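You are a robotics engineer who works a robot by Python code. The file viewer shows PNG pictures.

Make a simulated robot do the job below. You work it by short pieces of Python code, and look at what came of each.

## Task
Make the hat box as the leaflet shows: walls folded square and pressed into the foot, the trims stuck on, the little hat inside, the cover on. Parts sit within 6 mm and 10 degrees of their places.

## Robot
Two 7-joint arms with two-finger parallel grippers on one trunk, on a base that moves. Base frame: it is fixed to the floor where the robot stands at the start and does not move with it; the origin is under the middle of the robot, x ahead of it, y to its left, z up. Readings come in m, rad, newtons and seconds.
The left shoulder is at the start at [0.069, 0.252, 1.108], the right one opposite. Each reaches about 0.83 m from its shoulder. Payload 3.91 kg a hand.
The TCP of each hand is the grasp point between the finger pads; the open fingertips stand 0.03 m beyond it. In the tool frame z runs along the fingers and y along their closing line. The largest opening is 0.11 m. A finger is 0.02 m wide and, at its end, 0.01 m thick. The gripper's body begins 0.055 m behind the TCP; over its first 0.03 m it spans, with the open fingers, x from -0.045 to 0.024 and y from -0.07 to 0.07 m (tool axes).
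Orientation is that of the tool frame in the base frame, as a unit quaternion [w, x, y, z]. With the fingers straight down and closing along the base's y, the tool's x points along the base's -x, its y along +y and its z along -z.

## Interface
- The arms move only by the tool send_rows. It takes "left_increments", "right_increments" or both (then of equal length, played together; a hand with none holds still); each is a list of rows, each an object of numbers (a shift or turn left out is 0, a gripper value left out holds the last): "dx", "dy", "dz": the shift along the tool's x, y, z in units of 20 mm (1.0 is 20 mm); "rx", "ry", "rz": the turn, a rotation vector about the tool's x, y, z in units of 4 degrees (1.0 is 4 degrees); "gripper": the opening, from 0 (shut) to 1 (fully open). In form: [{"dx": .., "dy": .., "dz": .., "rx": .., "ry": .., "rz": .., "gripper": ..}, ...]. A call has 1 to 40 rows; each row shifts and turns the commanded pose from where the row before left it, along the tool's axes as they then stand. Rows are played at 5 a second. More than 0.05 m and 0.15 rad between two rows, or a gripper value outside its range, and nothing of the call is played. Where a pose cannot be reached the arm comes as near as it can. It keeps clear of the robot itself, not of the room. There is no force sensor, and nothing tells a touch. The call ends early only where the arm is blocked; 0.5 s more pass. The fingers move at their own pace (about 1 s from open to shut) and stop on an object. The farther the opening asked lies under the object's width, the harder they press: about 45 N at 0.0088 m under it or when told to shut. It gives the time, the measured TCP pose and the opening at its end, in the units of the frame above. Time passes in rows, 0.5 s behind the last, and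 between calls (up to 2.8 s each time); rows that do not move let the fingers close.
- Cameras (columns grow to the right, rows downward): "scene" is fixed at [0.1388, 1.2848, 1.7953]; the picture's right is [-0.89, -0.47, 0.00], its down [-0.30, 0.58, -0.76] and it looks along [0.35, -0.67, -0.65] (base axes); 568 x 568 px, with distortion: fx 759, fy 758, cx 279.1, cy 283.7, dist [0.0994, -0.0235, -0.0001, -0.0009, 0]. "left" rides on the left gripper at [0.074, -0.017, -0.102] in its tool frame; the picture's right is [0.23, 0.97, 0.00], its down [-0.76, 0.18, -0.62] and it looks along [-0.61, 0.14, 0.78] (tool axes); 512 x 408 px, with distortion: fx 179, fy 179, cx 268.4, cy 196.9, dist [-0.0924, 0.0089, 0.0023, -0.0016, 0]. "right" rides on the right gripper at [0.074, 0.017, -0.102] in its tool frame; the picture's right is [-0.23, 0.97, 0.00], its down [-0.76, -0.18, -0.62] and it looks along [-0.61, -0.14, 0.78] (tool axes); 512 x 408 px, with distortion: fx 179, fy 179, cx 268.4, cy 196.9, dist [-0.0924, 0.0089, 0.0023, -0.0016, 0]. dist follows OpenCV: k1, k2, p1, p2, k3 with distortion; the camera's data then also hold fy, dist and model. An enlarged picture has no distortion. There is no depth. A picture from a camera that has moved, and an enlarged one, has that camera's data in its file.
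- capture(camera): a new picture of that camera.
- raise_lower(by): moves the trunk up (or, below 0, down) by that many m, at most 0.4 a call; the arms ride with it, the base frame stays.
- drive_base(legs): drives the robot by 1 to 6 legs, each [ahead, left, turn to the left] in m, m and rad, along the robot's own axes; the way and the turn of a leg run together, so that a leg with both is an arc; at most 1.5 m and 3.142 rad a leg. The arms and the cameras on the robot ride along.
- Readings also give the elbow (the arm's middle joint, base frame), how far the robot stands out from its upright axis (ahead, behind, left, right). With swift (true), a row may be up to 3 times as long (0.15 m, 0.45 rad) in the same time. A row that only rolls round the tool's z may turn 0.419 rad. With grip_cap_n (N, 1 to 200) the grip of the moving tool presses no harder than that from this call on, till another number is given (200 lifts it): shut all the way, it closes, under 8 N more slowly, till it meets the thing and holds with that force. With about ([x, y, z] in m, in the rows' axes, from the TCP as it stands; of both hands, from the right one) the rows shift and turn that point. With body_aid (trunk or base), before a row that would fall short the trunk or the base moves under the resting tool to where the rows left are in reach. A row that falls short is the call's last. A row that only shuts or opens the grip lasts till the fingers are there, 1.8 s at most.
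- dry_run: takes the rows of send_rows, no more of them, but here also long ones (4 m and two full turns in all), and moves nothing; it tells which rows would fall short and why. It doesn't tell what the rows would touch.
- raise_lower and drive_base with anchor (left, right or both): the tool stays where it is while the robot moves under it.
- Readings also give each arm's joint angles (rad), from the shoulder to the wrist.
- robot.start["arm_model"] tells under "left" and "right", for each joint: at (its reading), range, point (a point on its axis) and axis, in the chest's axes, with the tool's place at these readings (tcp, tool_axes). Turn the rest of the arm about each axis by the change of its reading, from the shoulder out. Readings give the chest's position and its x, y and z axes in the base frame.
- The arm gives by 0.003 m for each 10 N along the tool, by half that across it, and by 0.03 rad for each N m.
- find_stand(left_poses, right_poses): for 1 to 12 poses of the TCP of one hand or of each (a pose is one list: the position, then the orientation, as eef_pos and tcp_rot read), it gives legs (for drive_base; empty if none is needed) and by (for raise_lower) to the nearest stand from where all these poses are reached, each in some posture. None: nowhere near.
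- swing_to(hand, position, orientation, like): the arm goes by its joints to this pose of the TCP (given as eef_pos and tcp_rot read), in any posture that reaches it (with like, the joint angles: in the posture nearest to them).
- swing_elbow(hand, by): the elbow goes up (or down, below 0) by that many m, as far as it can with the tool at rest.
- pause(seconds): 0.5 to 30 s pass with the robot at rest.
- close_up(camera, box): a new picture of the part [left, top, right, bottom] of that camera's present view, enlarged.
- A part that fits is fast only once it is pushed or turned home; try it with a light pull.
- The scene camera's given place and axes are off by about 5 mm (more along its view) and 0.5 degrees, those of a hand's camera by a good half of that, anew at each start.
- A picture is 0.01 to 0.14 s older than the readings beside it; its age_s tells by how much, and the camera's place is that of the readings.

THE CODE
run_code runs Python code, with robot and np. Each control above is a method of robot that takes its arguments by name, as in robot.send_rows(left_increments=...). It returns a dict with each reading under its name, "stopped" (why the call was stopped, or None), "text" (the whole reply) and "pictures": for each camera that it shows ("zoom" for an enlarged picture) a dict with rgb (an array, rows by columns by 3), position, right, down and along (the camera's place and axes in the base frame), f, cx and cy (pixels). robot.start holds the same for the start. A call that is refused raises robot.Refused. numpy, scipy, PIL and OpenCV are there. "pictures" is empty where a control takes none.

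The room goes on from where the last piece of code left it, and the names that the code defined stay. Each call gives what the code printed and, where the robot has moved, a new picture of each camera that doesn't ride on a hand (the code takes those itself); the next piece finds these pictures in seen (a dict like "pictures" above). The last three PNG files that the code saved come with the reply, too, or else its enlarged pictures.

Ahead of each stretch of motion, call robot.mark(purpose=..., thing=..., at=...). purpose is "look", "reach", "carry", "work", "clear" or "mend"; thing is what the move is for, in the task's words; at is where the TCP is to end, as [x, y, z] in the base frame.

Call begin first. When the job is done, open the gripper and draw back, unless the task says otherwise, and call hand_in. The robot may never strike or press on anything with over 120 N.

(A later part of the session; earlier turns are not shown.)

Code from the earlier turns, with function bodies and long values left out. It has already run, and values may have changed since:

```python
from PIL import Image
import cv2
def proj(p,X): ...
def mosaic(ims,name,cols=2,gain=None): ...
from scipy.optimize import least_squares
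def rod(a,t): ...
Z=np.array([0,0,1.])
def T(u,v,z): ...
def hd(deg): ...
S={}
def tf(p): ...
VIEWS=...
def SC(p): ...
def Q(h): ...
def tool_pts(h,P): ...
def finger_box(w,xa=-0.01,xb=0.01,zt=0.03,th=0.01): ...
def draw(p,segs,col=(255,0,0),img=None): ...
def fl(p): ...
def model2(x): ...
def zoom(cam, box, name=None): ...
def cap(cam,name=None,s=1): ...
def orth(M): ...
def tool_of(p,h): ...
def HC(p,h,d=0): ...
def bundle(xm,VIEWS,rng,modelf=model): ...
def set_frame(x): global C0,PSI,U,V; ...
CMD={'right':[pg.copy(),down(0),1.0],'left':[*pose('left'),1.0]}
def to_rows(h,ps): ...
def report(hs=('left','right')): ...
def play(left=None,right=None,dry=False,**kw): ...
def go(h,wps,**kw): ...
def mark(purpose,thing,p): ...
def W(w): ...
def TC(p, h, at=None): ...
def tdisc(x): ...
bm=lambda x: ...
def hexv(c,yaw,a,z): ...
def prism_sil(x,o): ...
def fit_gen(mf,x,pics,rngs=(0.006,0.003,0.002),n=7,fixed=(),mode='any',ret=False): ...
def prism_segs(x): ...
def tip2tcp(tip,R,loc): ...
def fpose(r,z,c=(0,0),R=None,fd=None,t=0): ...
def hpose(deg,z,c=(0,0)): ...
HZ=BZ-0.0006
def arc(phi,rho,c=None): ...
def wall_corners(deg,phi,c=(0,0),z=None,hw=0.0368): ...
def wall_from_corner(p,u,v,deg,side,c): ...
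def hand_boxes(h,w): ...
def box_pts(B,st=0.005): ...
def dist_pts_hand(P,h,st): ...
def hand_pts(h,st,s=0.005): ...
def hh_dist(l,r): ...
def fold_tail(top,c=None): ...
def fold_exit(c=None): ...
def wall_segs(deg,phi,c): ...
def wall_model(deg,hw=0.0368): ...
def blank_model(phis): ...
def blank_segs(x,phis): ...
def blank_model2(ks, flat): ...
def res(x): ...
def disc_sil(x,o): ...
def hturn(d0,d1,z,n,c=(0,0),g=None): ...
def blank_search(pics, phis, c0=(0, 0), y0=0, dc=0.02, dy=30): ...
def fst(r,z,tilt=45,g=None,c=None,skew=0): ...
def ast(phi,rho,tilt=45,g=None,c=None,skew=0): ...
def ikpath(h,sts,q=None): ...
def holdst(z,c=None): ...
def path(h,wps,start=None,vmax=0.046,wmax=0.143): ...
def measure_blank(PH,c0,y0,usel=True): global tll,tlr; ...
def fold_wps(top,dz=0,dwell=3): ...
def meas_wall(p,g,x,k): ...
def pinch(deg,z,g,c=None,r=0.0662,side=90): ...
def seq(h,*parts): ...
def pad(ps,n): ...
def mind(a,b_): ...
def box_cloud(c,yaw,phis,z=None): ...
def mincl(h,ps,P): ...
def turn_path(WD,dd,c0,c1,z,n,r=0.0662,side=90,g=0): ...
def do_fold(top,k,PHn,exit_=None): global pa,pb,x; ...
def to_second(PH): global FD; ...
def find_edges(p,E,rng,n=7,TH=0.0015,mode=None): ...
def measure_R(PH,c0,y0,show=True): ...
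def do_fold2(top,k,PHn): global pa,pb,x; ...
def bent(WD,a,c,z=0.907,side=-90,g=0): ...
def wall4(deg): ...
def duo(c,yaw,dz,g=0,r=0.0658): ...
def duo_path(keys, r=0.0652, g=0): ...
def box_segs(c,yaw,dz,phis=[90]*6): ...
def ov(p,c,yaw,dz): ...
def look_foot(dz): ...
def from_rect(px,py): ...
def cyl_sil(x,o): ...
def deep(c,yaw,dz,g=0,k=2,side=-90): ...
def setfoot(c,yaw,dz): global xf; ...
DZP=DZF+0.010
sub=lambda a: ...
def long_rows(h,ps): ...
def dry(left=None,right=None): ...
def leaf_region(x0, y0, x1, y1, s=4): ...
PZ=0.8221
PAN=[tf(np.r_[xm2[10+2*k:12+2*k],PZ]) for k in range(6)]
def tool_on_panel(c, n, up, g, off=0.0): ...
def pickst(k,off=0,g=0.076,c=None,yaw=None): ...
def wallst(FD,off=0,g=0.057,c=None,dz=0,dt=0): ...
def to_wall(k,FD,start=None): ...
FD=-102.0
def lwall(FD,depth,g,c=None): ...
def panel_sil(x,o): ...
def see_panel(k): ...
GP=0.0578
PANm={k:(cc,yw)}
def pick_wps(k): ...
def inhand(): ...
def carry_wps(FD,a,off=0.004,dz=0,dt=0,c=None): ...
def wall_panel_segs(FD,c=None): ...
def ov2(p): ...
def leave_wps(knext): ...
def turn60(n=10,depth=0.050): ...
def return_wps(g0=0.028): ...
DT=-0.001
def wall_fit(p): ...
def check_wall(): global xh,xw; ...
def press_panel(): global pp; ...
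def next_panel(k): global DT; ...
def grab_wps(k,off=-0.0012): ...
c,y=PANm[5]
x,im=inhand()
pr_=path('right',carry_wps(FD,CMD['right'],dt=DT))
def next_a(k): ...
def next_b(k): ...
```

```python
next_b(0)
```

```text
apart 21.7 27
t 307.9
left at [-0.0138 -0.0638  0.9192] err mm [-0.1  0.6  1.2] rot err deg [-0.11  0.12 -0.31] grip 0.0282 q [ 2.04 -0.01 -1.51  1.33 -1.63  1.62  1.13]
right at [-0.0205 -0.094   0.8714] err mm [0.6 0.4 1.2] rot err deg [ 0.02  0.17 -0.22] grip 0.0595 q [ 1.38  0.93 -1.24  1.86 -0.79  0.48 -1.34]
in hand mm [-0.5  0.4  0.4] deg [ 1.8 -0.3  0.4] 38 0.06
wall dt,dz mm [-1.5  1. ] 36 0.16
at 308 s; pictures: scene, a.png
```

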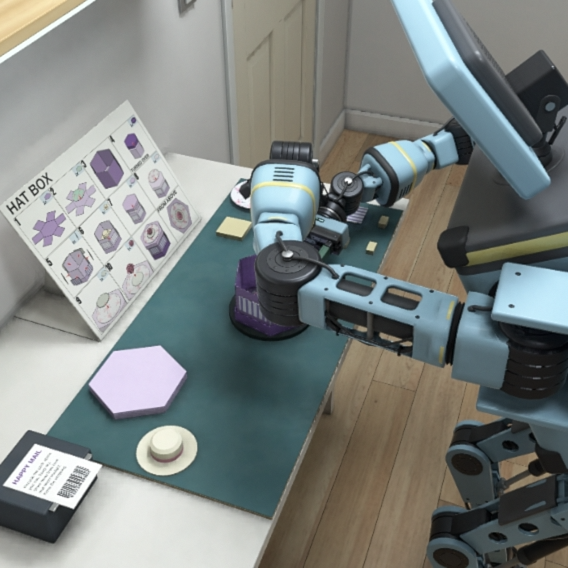

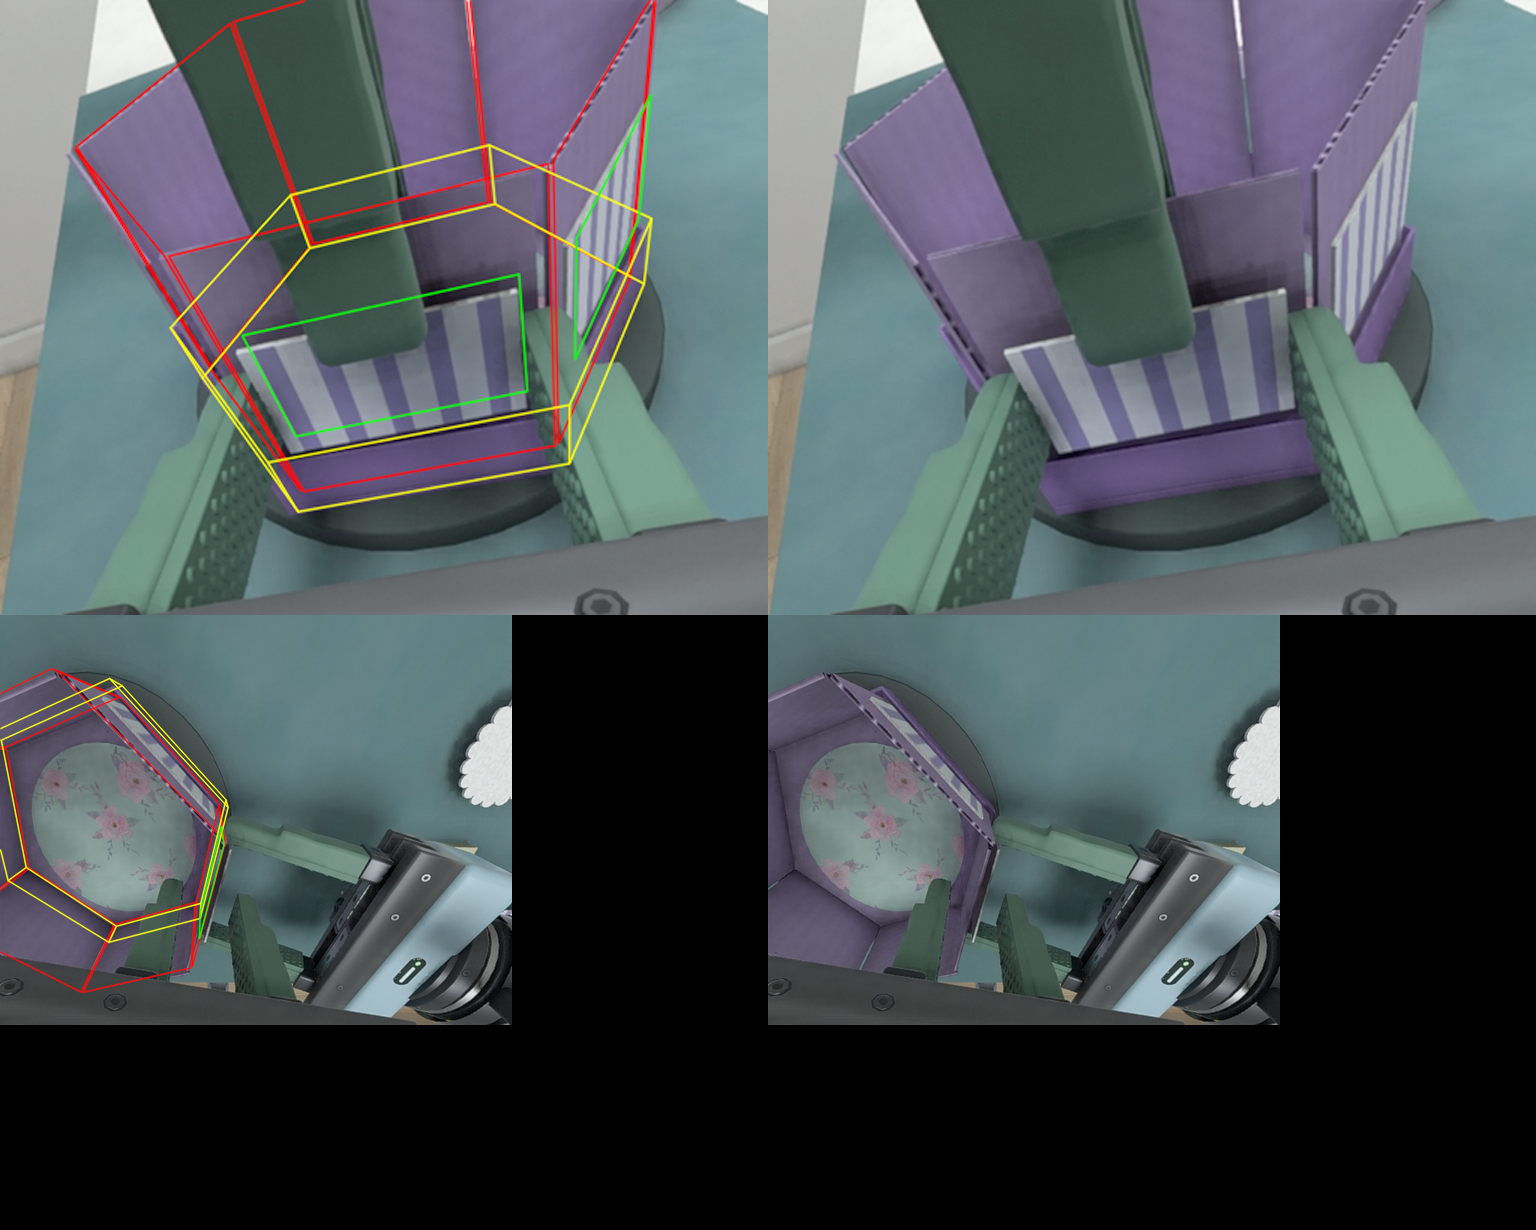

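```python
press_panel()
```

```text
t 311.6
left at [-0.0143 -0.062   0.8783] err mm [-0.6  2.4 -1.7] rot err deg [ 0.    0.11 -0.31] grip 0.0018 q [ 1.98 -0.   -1.55  1.33 -1.68  1.57  1.13]
right at [-0.0205 -0.0942  0.8705] err mm [ 0.4 -1.2 -0.3] rot err deg [-0.08  0.17 -0.09] grip 0.0573 q [ 1.37  0.93 -1.24  1.86 -0.79  0.48 -1.34]
at 312 s; pictures: scene, p.png
```

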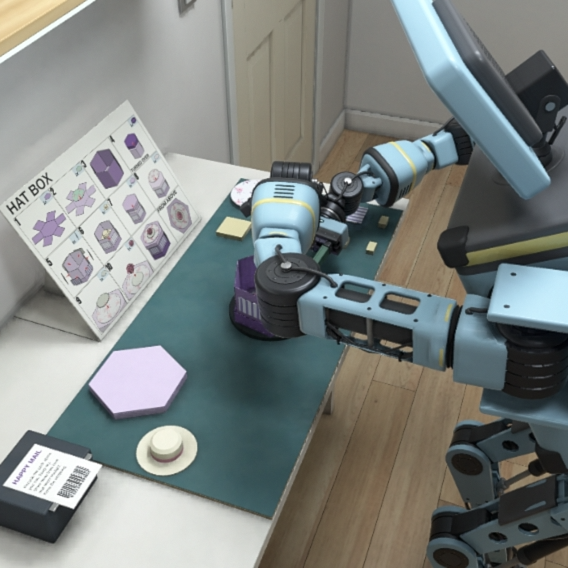

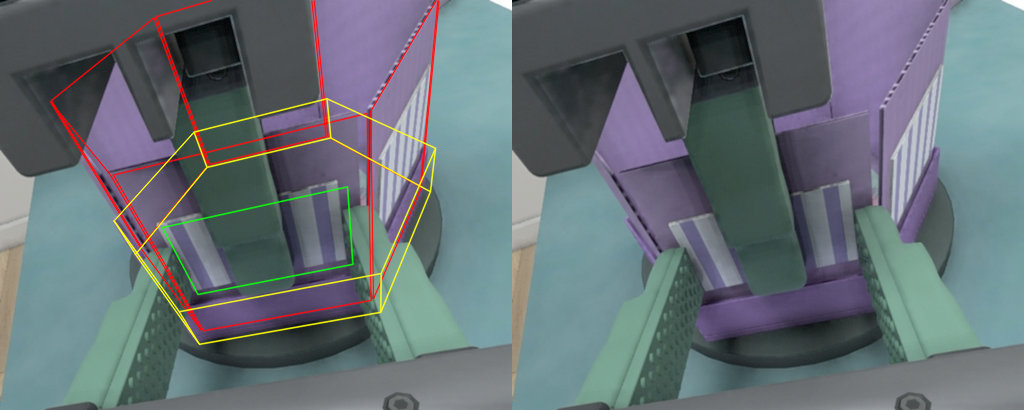

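```python
DT=-0.0013
next_a(4)
```

```text
apart 27.1 22 32
t 319.8
left at [ 0.0483 -0.0441  0.9405] err mm [-0.6 -0.1 -1.5] rot err deg [ 0.05 -0.1  -0.28] grip 0.028 q [ 2.05 -0.05 -1.46  1.06 -1.64  1.65  1.94]
right at [-0.0636 -0.3496  0.8461] err mm [ 1.8 -0.  -0.4] rot err deg [ 0.08 -0.08 -0.09] grip 0.0594 q [ 2.02  1.08 -1.75  1.77 -1.47  1.56  0.69]
in hand mm [-1.6  0.2  0.2] deg [ 1.8  0.3 -0.1] 44 0.05
at 320 s; pictures: scene, b.png
```

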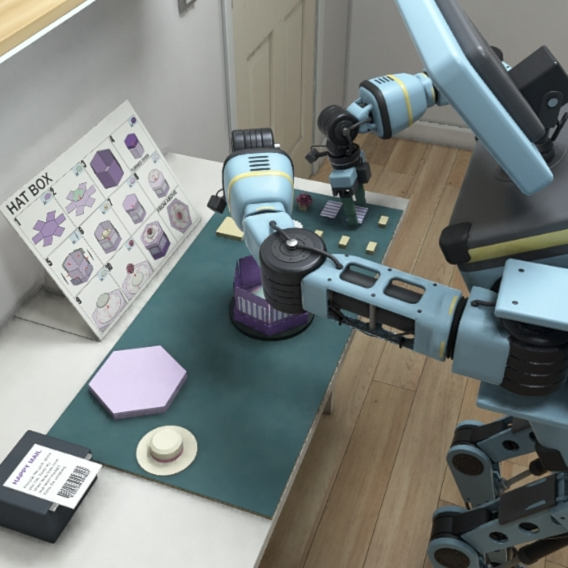

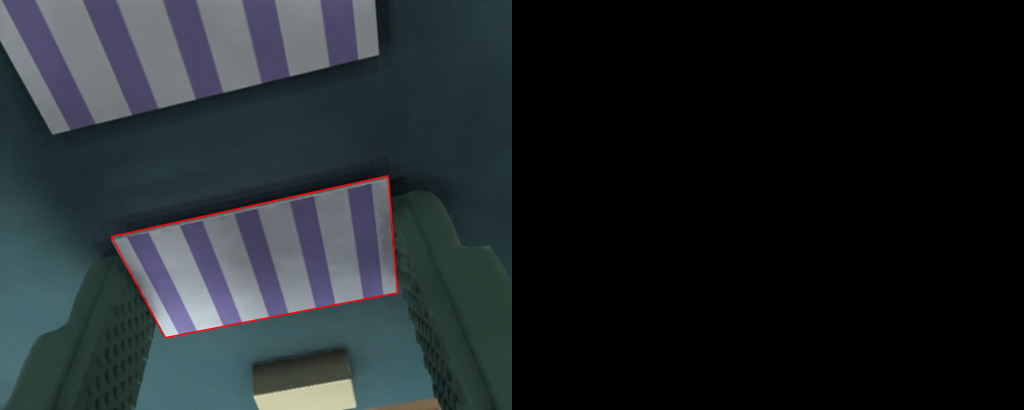

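```python
next_b(4)
```

```text
apart 21.4 27
t 325.7
left at [-0.013  -0.0636  0.9188] err mm [0.7 0.8 0.8] rot err deg [0.12 0.11 0.03] grip 0.028 q [ 2.02 -0.02 -1.5   1.32 -1.65  1.63  1.12]
right at [-0.0192 -0.0931  0.8705] err mm [2.2 1.2 0.3] rot err deg [-0.03 -0.   -0.16] grip 0.0594 q [ 1.39  0.93 -1.26  1.86 -0.77  0.47 -1.35]
in hand mm [-1.5  0.4  0.4] deg [ 1.8 -0.3  0.5] 38 0.06
wall dt,dz mm [0.1 0.9] 35 0.28
at 326 s; pictures: scene, a.png
```

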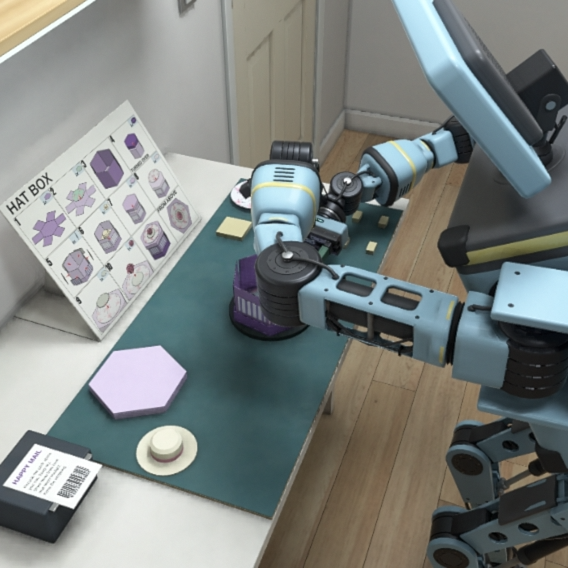

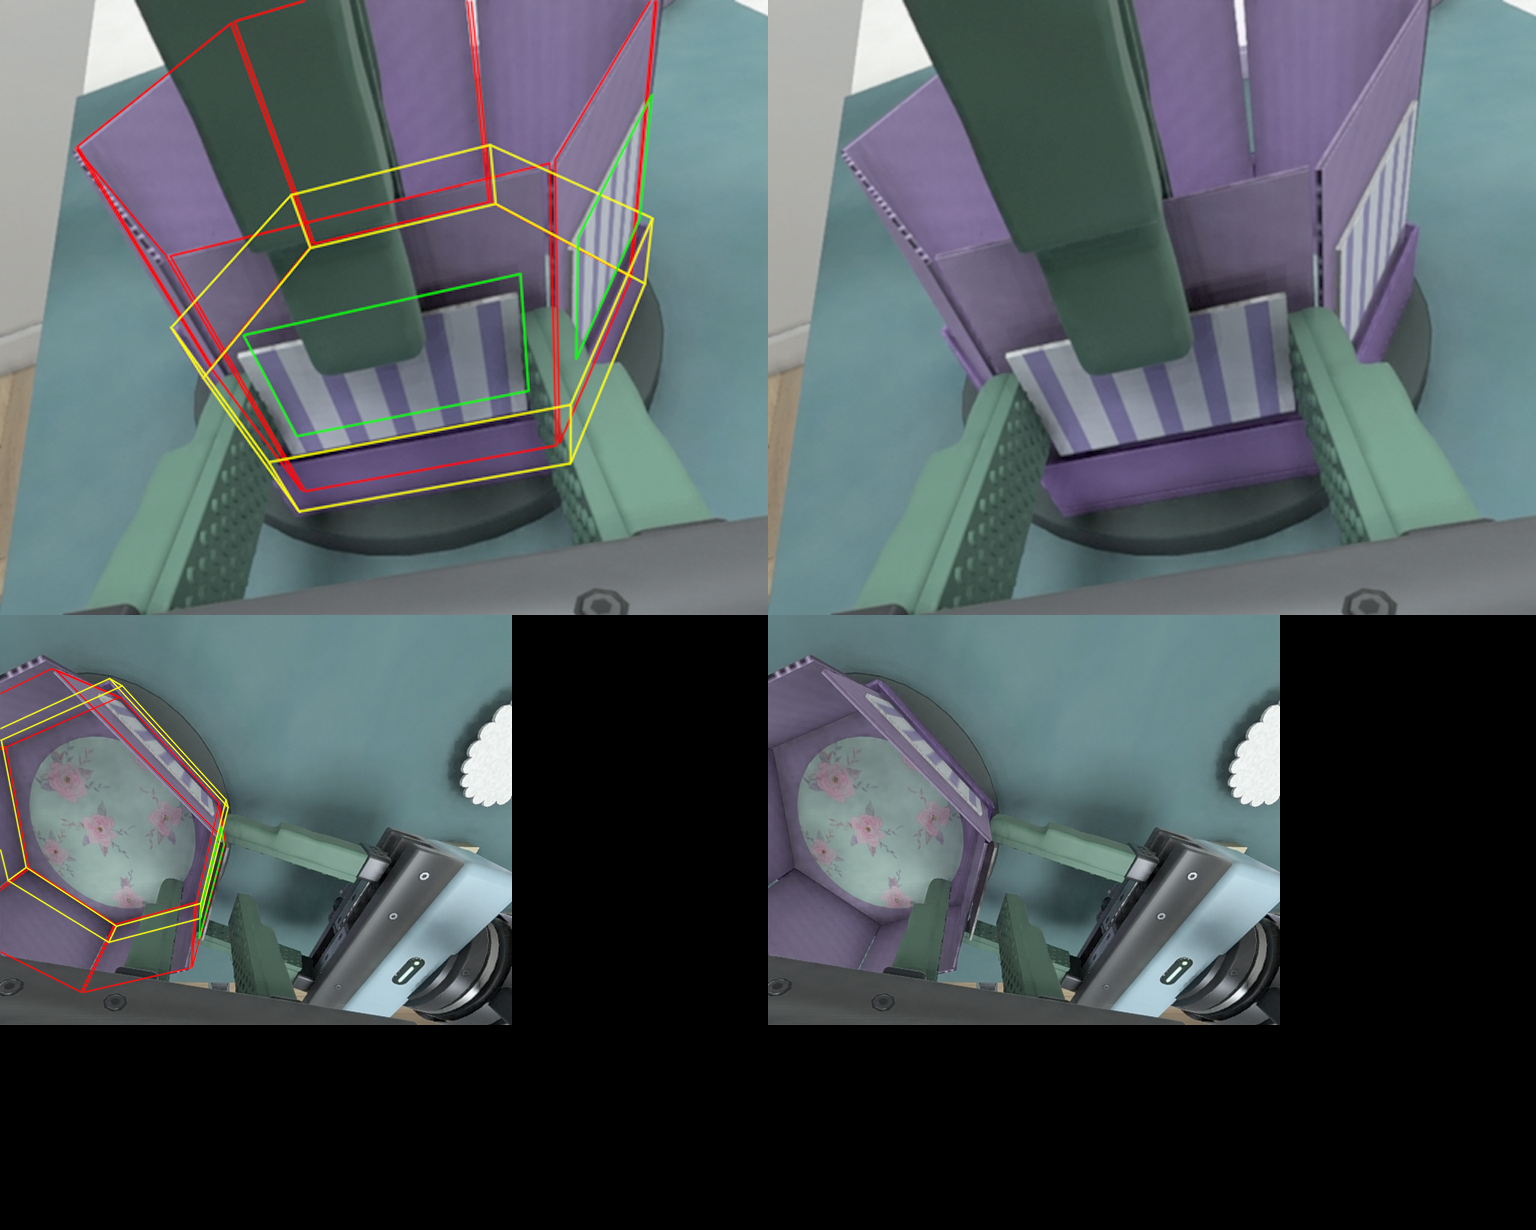

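```python
press_panel()
```

```text
t 329.3
left at [-0.0127 -0.0619  0.8802] err mm [0.9 2.5 0.2] rot err deg [0.12 0.11 0.14] grip 0.0019 q [ 1.97 -0.01 -1.54  1.32 -1.69  1.58  1.11]
right at [-0.0184 -0.0938  0.8711] err mm [ 1.  -0.5 -0.6] rot err deg [ 0.09  0.01 -0.18] grip 0.0593 q [ 1.4   0.93 -1.26  1.85 -0.77  0.47 -1.35]
at 329 s; pictures: scene, p.png
```

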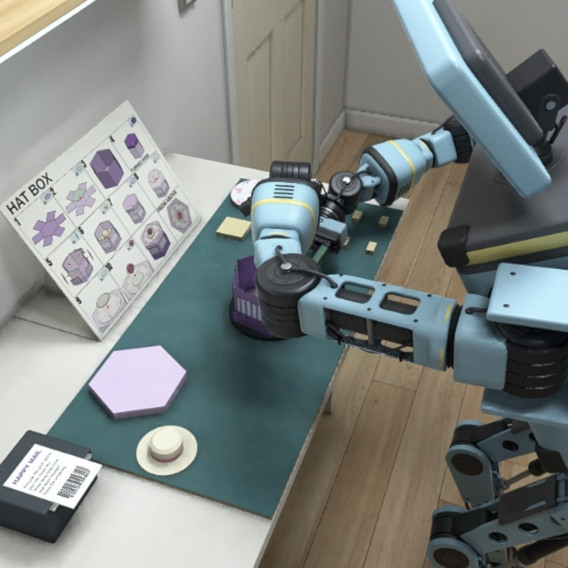

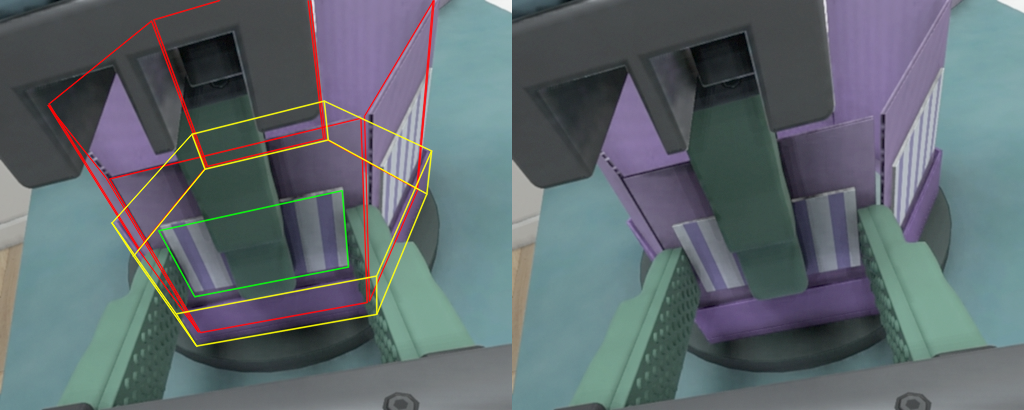

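```python
DT=-0.0005
next_a(3)
pr3=cap('right','c.png',2)
```

```text
apart 27.8 22 32
t 337.2
left at [ 0.0509 -0.0418  0.9424] err mm [2.  2.2 0.4] rot err deg [ 0.05  0.15 -0.12] grip 0.0276 q [ 2.05 -0.05 -1.44  1.06 -1.66  1.67  1.93]
right at [-0.0039 -0.3489  0.8464] err mm [ 1.7  0.7 -0.1] rot err deg [-0.37 -0.    0.09] grip 0.0598 q [ 2.1   0.92 -1.84  1.51 -1.4   1.54  0.57]
in hand mm [-1.1  0.2 -0.1] deg [1.8 0.2 0.2] 44 0.05
at 337 s; pictures: scene, b.png, c.png
```

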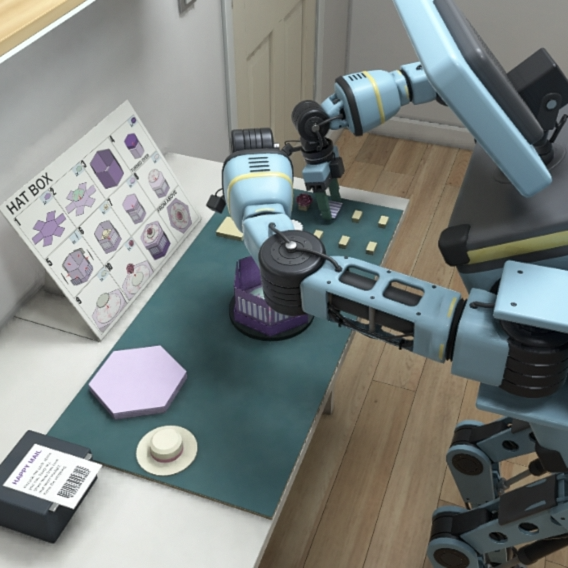

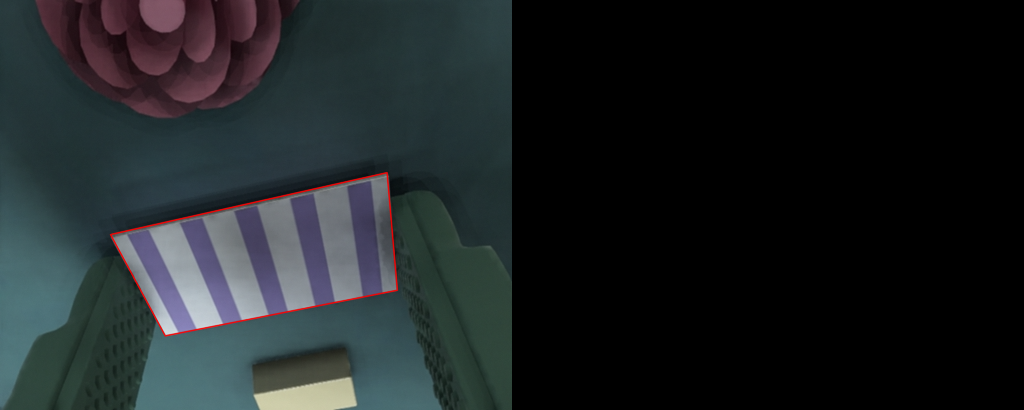

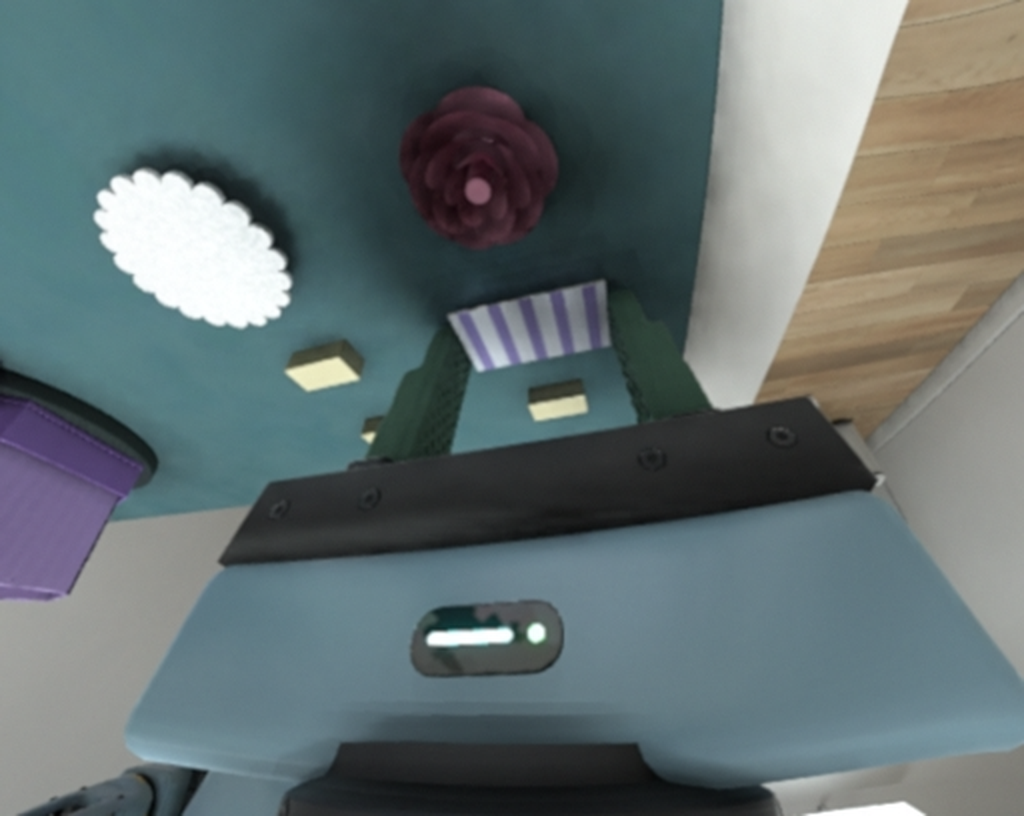

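```python
ROSEV=[zoom('right',[175,30,305,134],'a.png')]
DOIV=[zoom('right',[35,70,165,174],'b.png')]
ROSEV.append(zoom('scene',[285,183,325,223],'c.png'))
c,y=PANm[3]
pr_=path('right',[(*pickst(3,0.03,GP,c,y),3)])
pr_+=path('right',carry_wps(FD,pr_[-1],dt=DT),start=pr_[-1])
rose_cloud=np.array([T(0.052+r*np.cos(a),-0.345+r*np.sin(a),z) for r,z in((0.0,0.865),(0.012,0.862),(0.025,0.85),(0.025,0.83)) for a in np.linspace(0,6.28,16)])
print(mincl('right',pr_,rose_cloud))
```

```text
[29, 33, 35, 36, 34, 28, 24, 21, 24, 35, 48, 59, 68, 74, 72, 73, 74, 74, 72, 69, 62, 59, 59, 61, 62, 63, 63]
at 337 s; pictures: a.png, b.png, c.png
```

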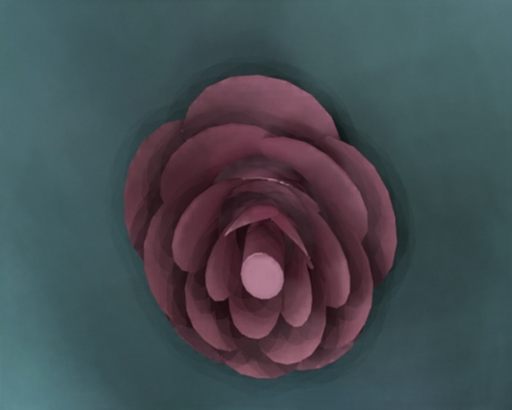

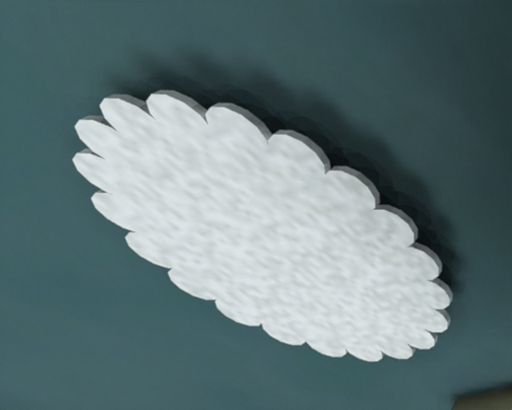

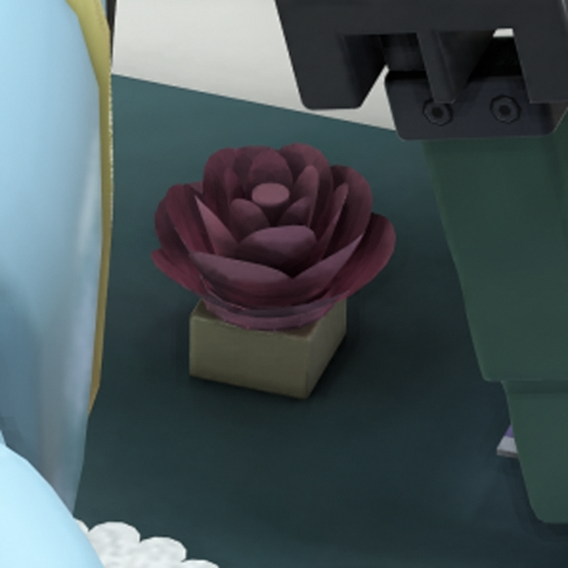

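```python
ROSEV[0]=TC(ROSEV[0],'right'); DOIV[0]=TC(DOIV[0],'right'); ROSEV[1]=SC(ROSEV[1])
next_b(3)
```

```text
apart 22.1 27
t 343.0
left at [-0.0135 -0.0636  0.9181] err mm [0.2 0.7 0.1] rot err deg [ 0.    0.11 -0.2 ] grip 0.0276 q [ 2.01 -0.01 -1.48  1.32 -1.66  1.64  1.12]
right at [-0.0203 -0.0931  0.869 ] err mm [ 0.3  1.4 -1.2] rot err deg [-0.09  0.06 -0.21] grip 0.0595 q [ 1.4   0.93 -1.27  1.86 -0.75  0.46 -1.37]
in hand mm [-1.2  0.3 -0.2] deg [1.9 0.1 0.4] 38 0.06
wall dt,dz mm [1.6 1.7] 30 0.22
at 343 s; pictures: scene, a.png
```

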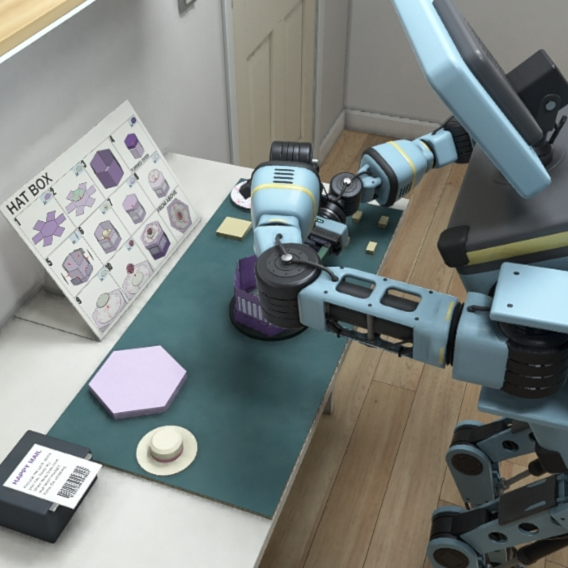

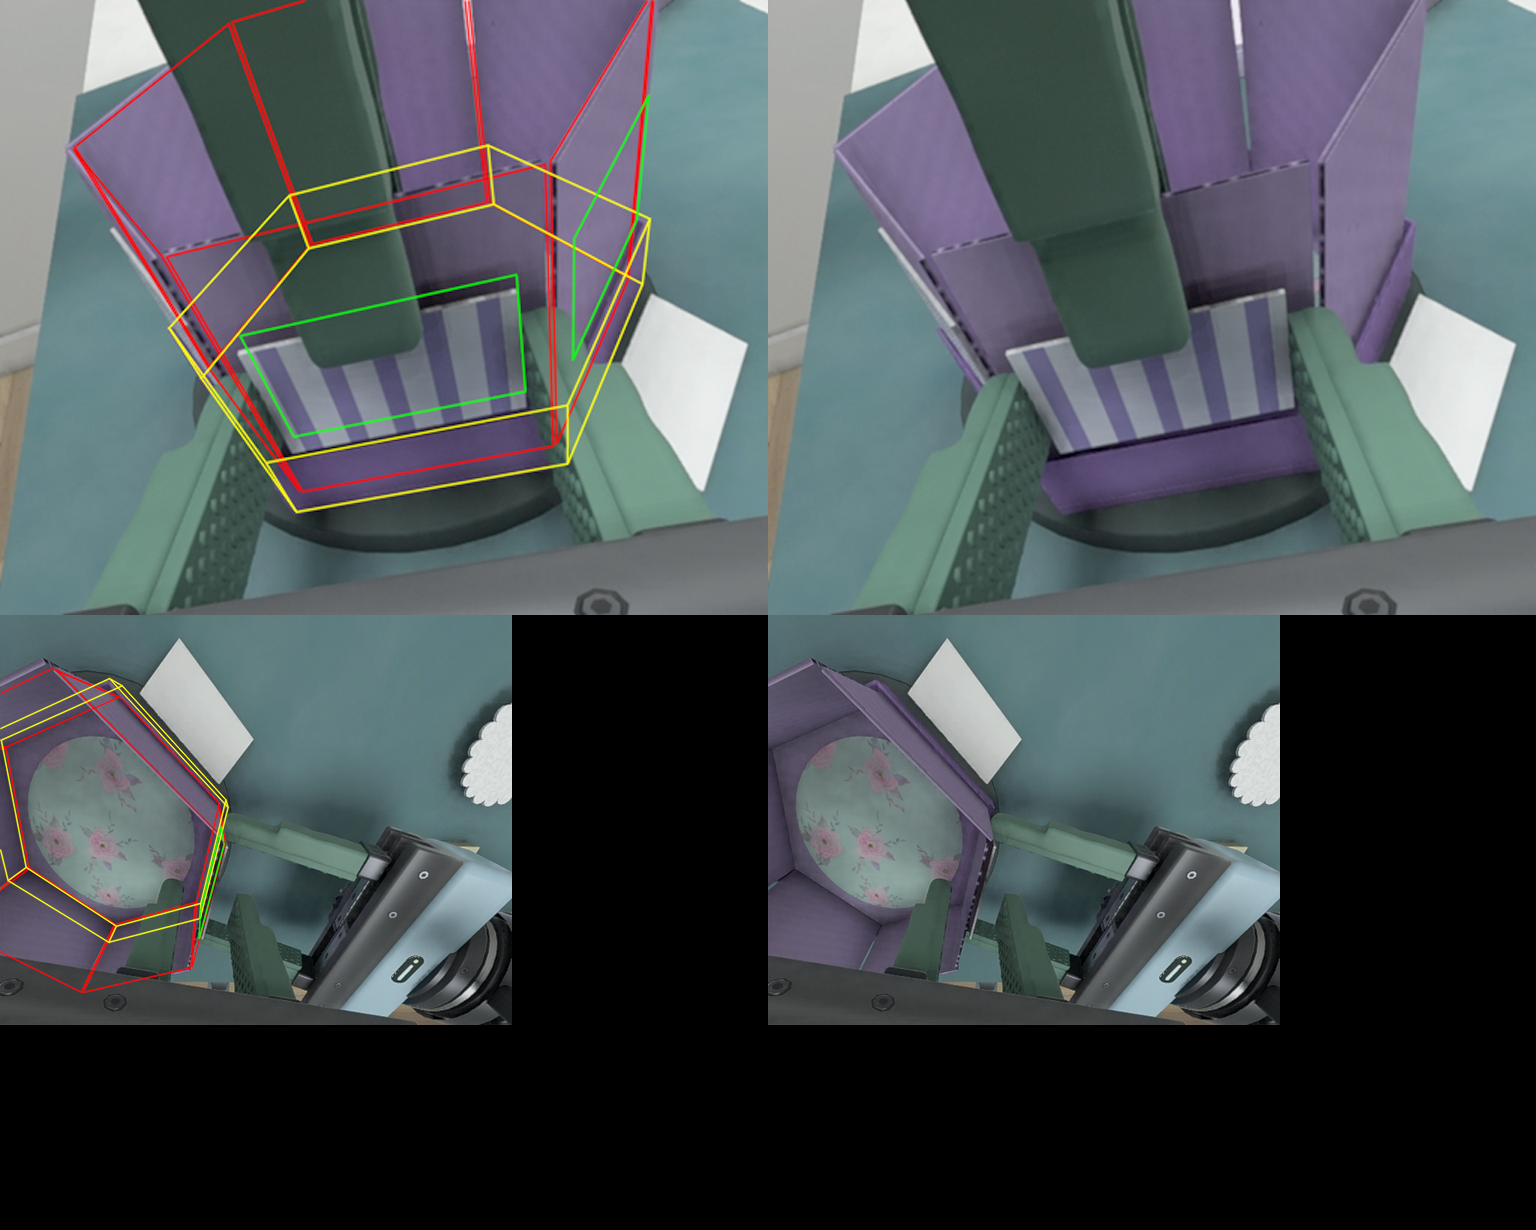

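```python
zr=zoom('right',[295,120,385,210]); zl=zoom('left',[205,20,315,125])
FV=[TC(zr,'right'),TC(zl,'left')]
mosaic([cv2.resize(i['rgb'],None,fx=1.5,fy=1.5,interpolation=cv2.INTER_CUBIC) for i in FV],'a.png',gain=0.8)
print([i['rgb'].shape for i in FV])
```

```text
[(410, 512, 3), (410, 512, 3)]
at 343 s; pictures: a.png
```

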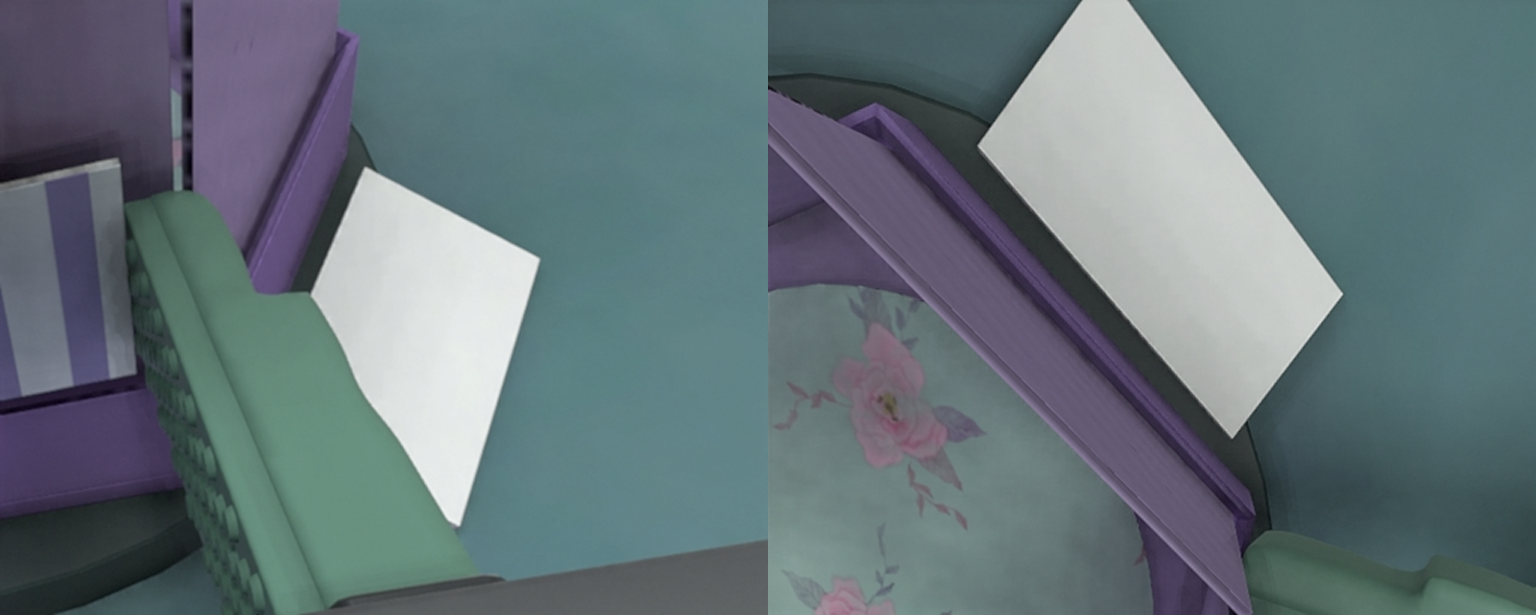

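```python
def fp_frame(x):
    # x: centre of the upper face (u,v,z), heading of its outward short side (rad), slope down outward, roll
    o=hd(np.degrees(x[3])); t=np.cross(Z,o); M=rod(t,x[4])@rod(o,x[5]); return T(*x[:3]),M@o,M@t,M@Z
def fp_corners(x):
    c,o,t,n=fp_frame(x); return [c-o*0.017+t*0.03,c+o*0.017+t*0.03,c+o*0.017-t*0.03,c-o*0.017-t*0.03]
obs=[(0,0,(365,167)),(0,1,(540,259)),(0,2,(459,528)),(1,0,(979-768,146)),(1,2,(1343-768,294)),(1,3,(1233-768,438))]
for sel in ((0,1),):
    s=least_squares(lambda x:np.concatenate([proj(FV[i],fp_corners(x)[j])[0]-np.array(uv)/1.5 for i,j,uv in obs if i in sel]),[0.068,-0.062,0.816,np.radians(-42),0.35,0],x_scale=[1e-3]*3+[0.02]*3)
    xp=s.x; print(xp[:3],np.degrees(xp[3:]),s.fun.round(1),np.hypot(*xp[:2]),np.degrees(np.arctan2(xp[1],xp[0])))
    print([tf(c).round(4) for c in fp_corners(xp)])
```

```text
[ 0.0659 -0.0598  0.8151] [-42.6817  24.7702   0.882 ] [-0.6  0.8 -0.5 -1.1 -2.1 -1.4  2.5 -0.6  0.5 -0.9  0.3 -1.1] 0.0890032730881983 -42.21688114753276
[array([ 0.075 , -0.0274,  0.8227]), array([ 0.0977, -0.0483,  0.8084]), array([ 0.0568, -0.0922,  0.8076]), array([ 0.0341, -0.0713,  0.8218])]
at 343 s; pictures: none, as the robot has not moved
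```

```python
press_panel()
pp6=TC(pp,'right')
play(left=path('left',[(None,None,None,2),(None,None,W(0.009),1),(None,None,None,3)]),right=path('right',[(None,None,W(0.076),1),(None,None,None,5)]))
pq=zoom('right',[165,70,365,230]); mosaic([pp['rgb'],pq['rgb']],'a.png',gain=0.7)
```

```text
t 346.8
left at [-0.0113 -0.0641  0.8799] err mm [ 2.4  0.2 -0.1] rot err deg [ 0.23 -0.01 -0.08] grip 0.0016 q [ 1.96 -0.01 -1.52  1.32 -1.7   1.59  1.11]
right at [-0.0179 -0.094   0.8712] err mm [ 0.1 -0.4 -0.6] rot err deg [-0.09  0.06 -0.21] grip 0.0595 q [ 1.4   0.93 -1.27  1.85 -0.75  0.47 -1.37]
t 349.0
left at [-0.0138 -0.0638  0.8819] err mm [-0.1  0.6  1.9] rot err deg [ 0.11 -0.12  0.03] grip 0.009 q [ 1.96 -0.02 -1.52  1.31 -1.7   1.59  1.11]
right at [-0.0182 -0.093   0.8716] err mm [-0.2  0.6 -0.2] rot err deg [-0.09  0.06 -0.21] grip 0.0754 q [ 1.4   0.93 -1.27  1.85 -0.76  0.47 -1.36]
at 349 s; pictures: scene, p.png, a.png
```

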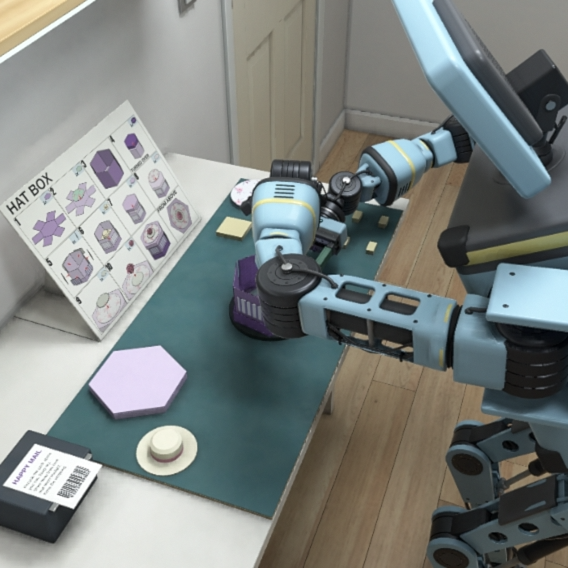

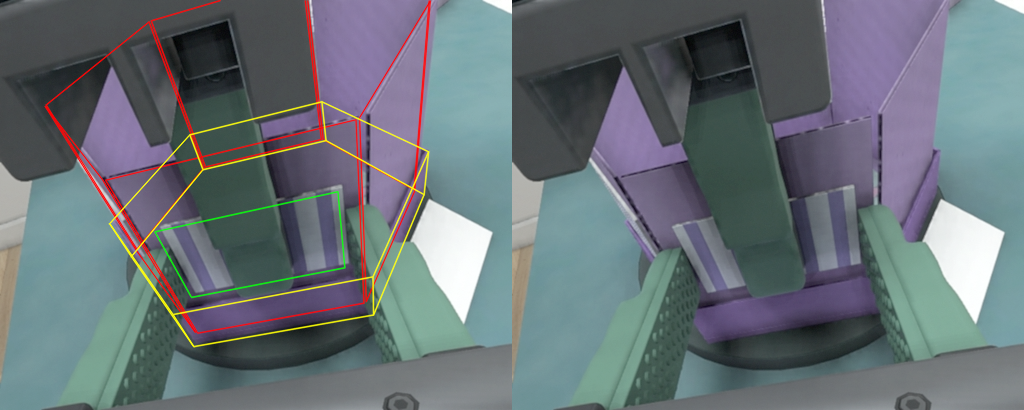

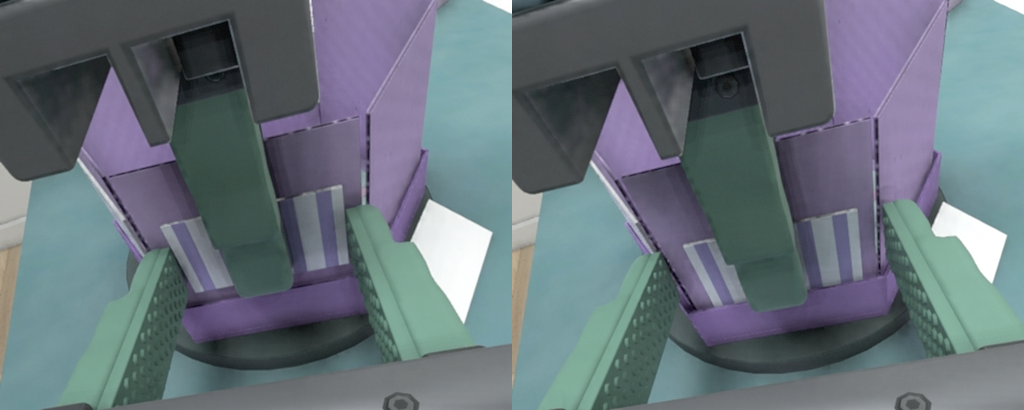

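```python
z1=zoom('right',[225,125,325,205]); z2=zoom('right',[270,140,325,195])
mosaic([cv2.resize(i['rgb'],None,fx=1.5,fy=1.5,interpolation=cv2.INTER_CUBIC) for i in (z1,z2)],'a.png',gain=0.6)
print(HZ,DZP,len(VIEWS))
l5=zoom('scene',[48,240,108,300]); lf=zoom('scene',[130,195,200,265])
mosaic([l5['rgb'],lf['rgb']],'b.png')
```

```text
0.8195 0.003 11
at 349 s; pictures: a.png, b.png
```

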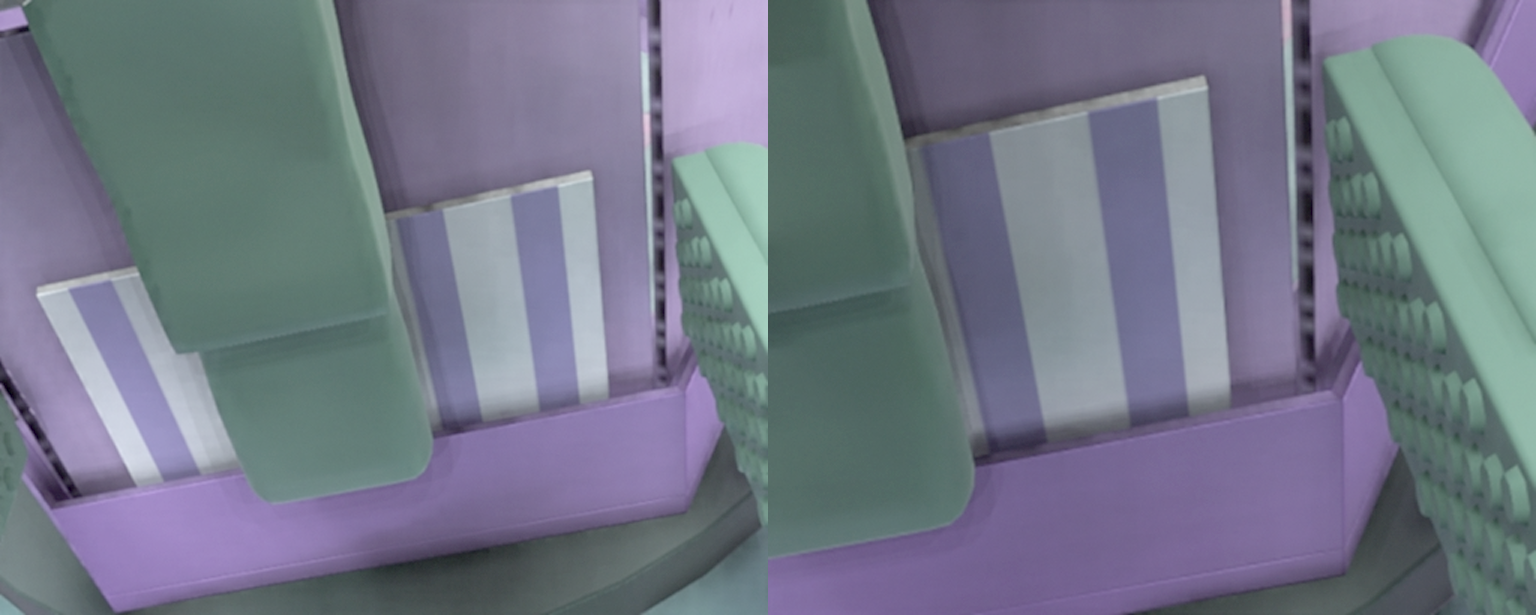

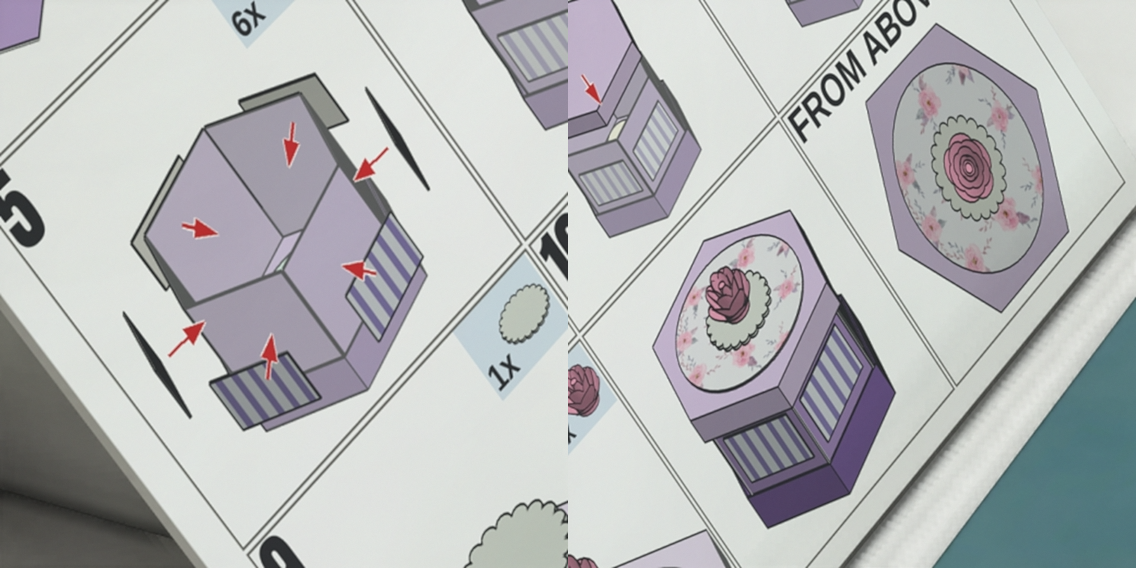

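```python
a=leaf_region(0,0,1600,1250,0.8); Image.fromarray(a).save('a.png')
z=zoom('scene',[222,250,312,340],'b.png')
```

```text
at 349 s; pictures: a.png, b.png
```

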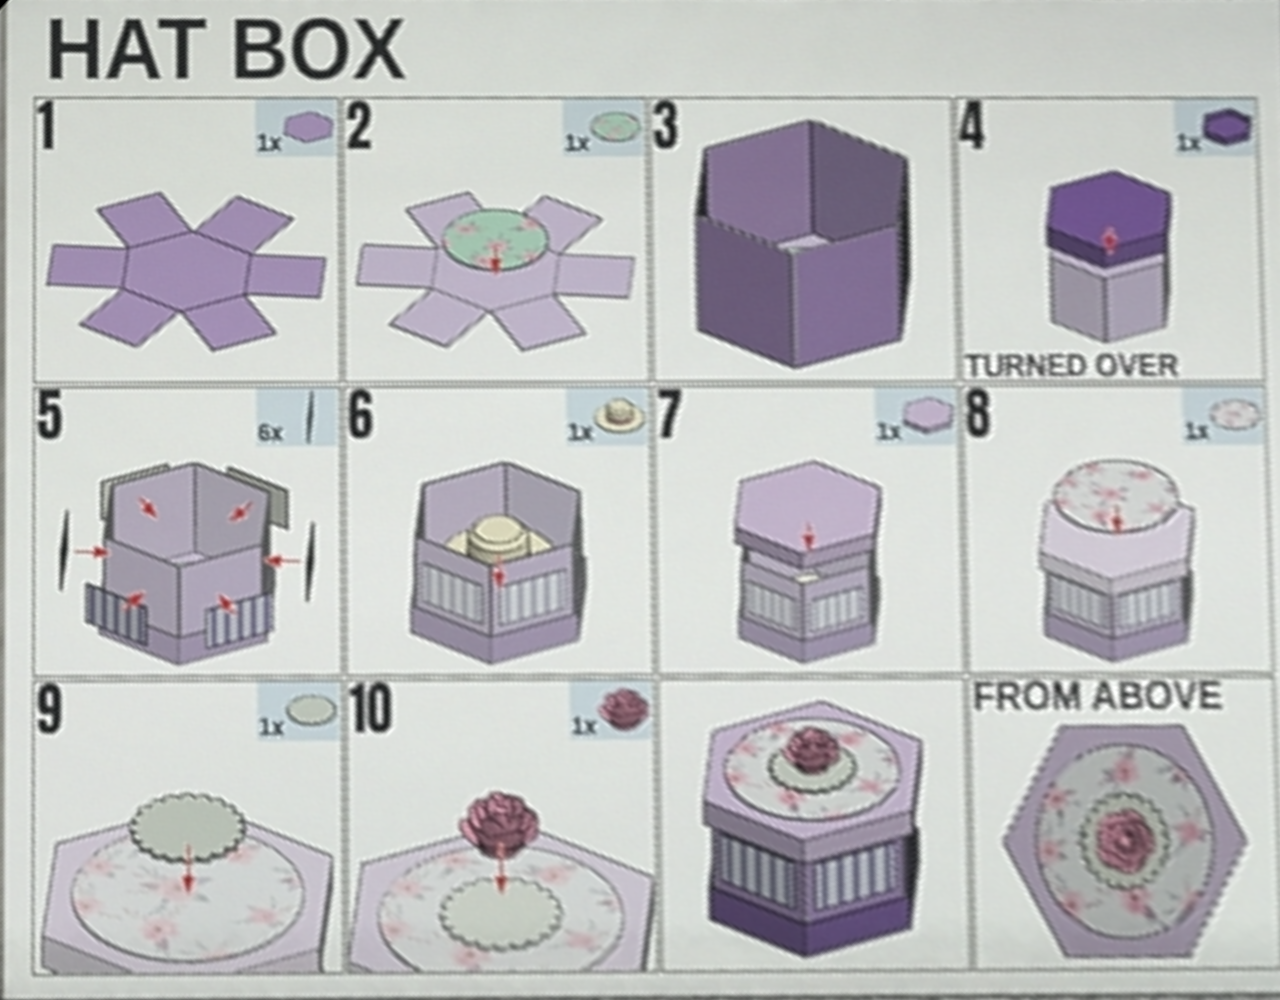

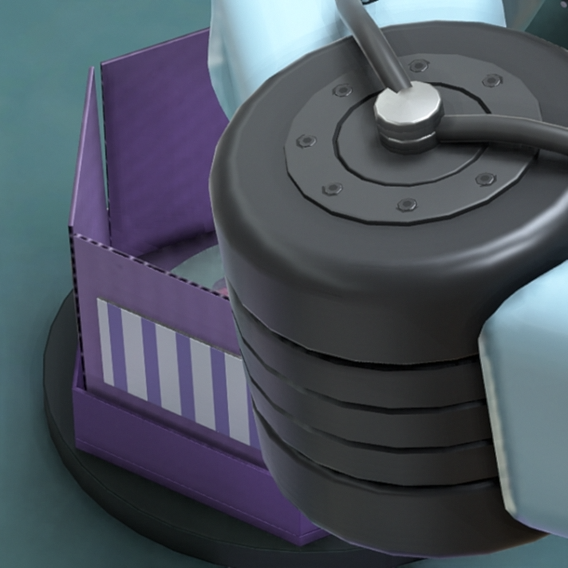

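```python
a=leaf_region(490,560,760,850,4); Image.fromarray(a).save('a.png')
z=zoom('scene',[228,282,272,326],'b.png'); zs3=SC(z)
```

```text
at 349 s; pictures: a.png, b.png
```

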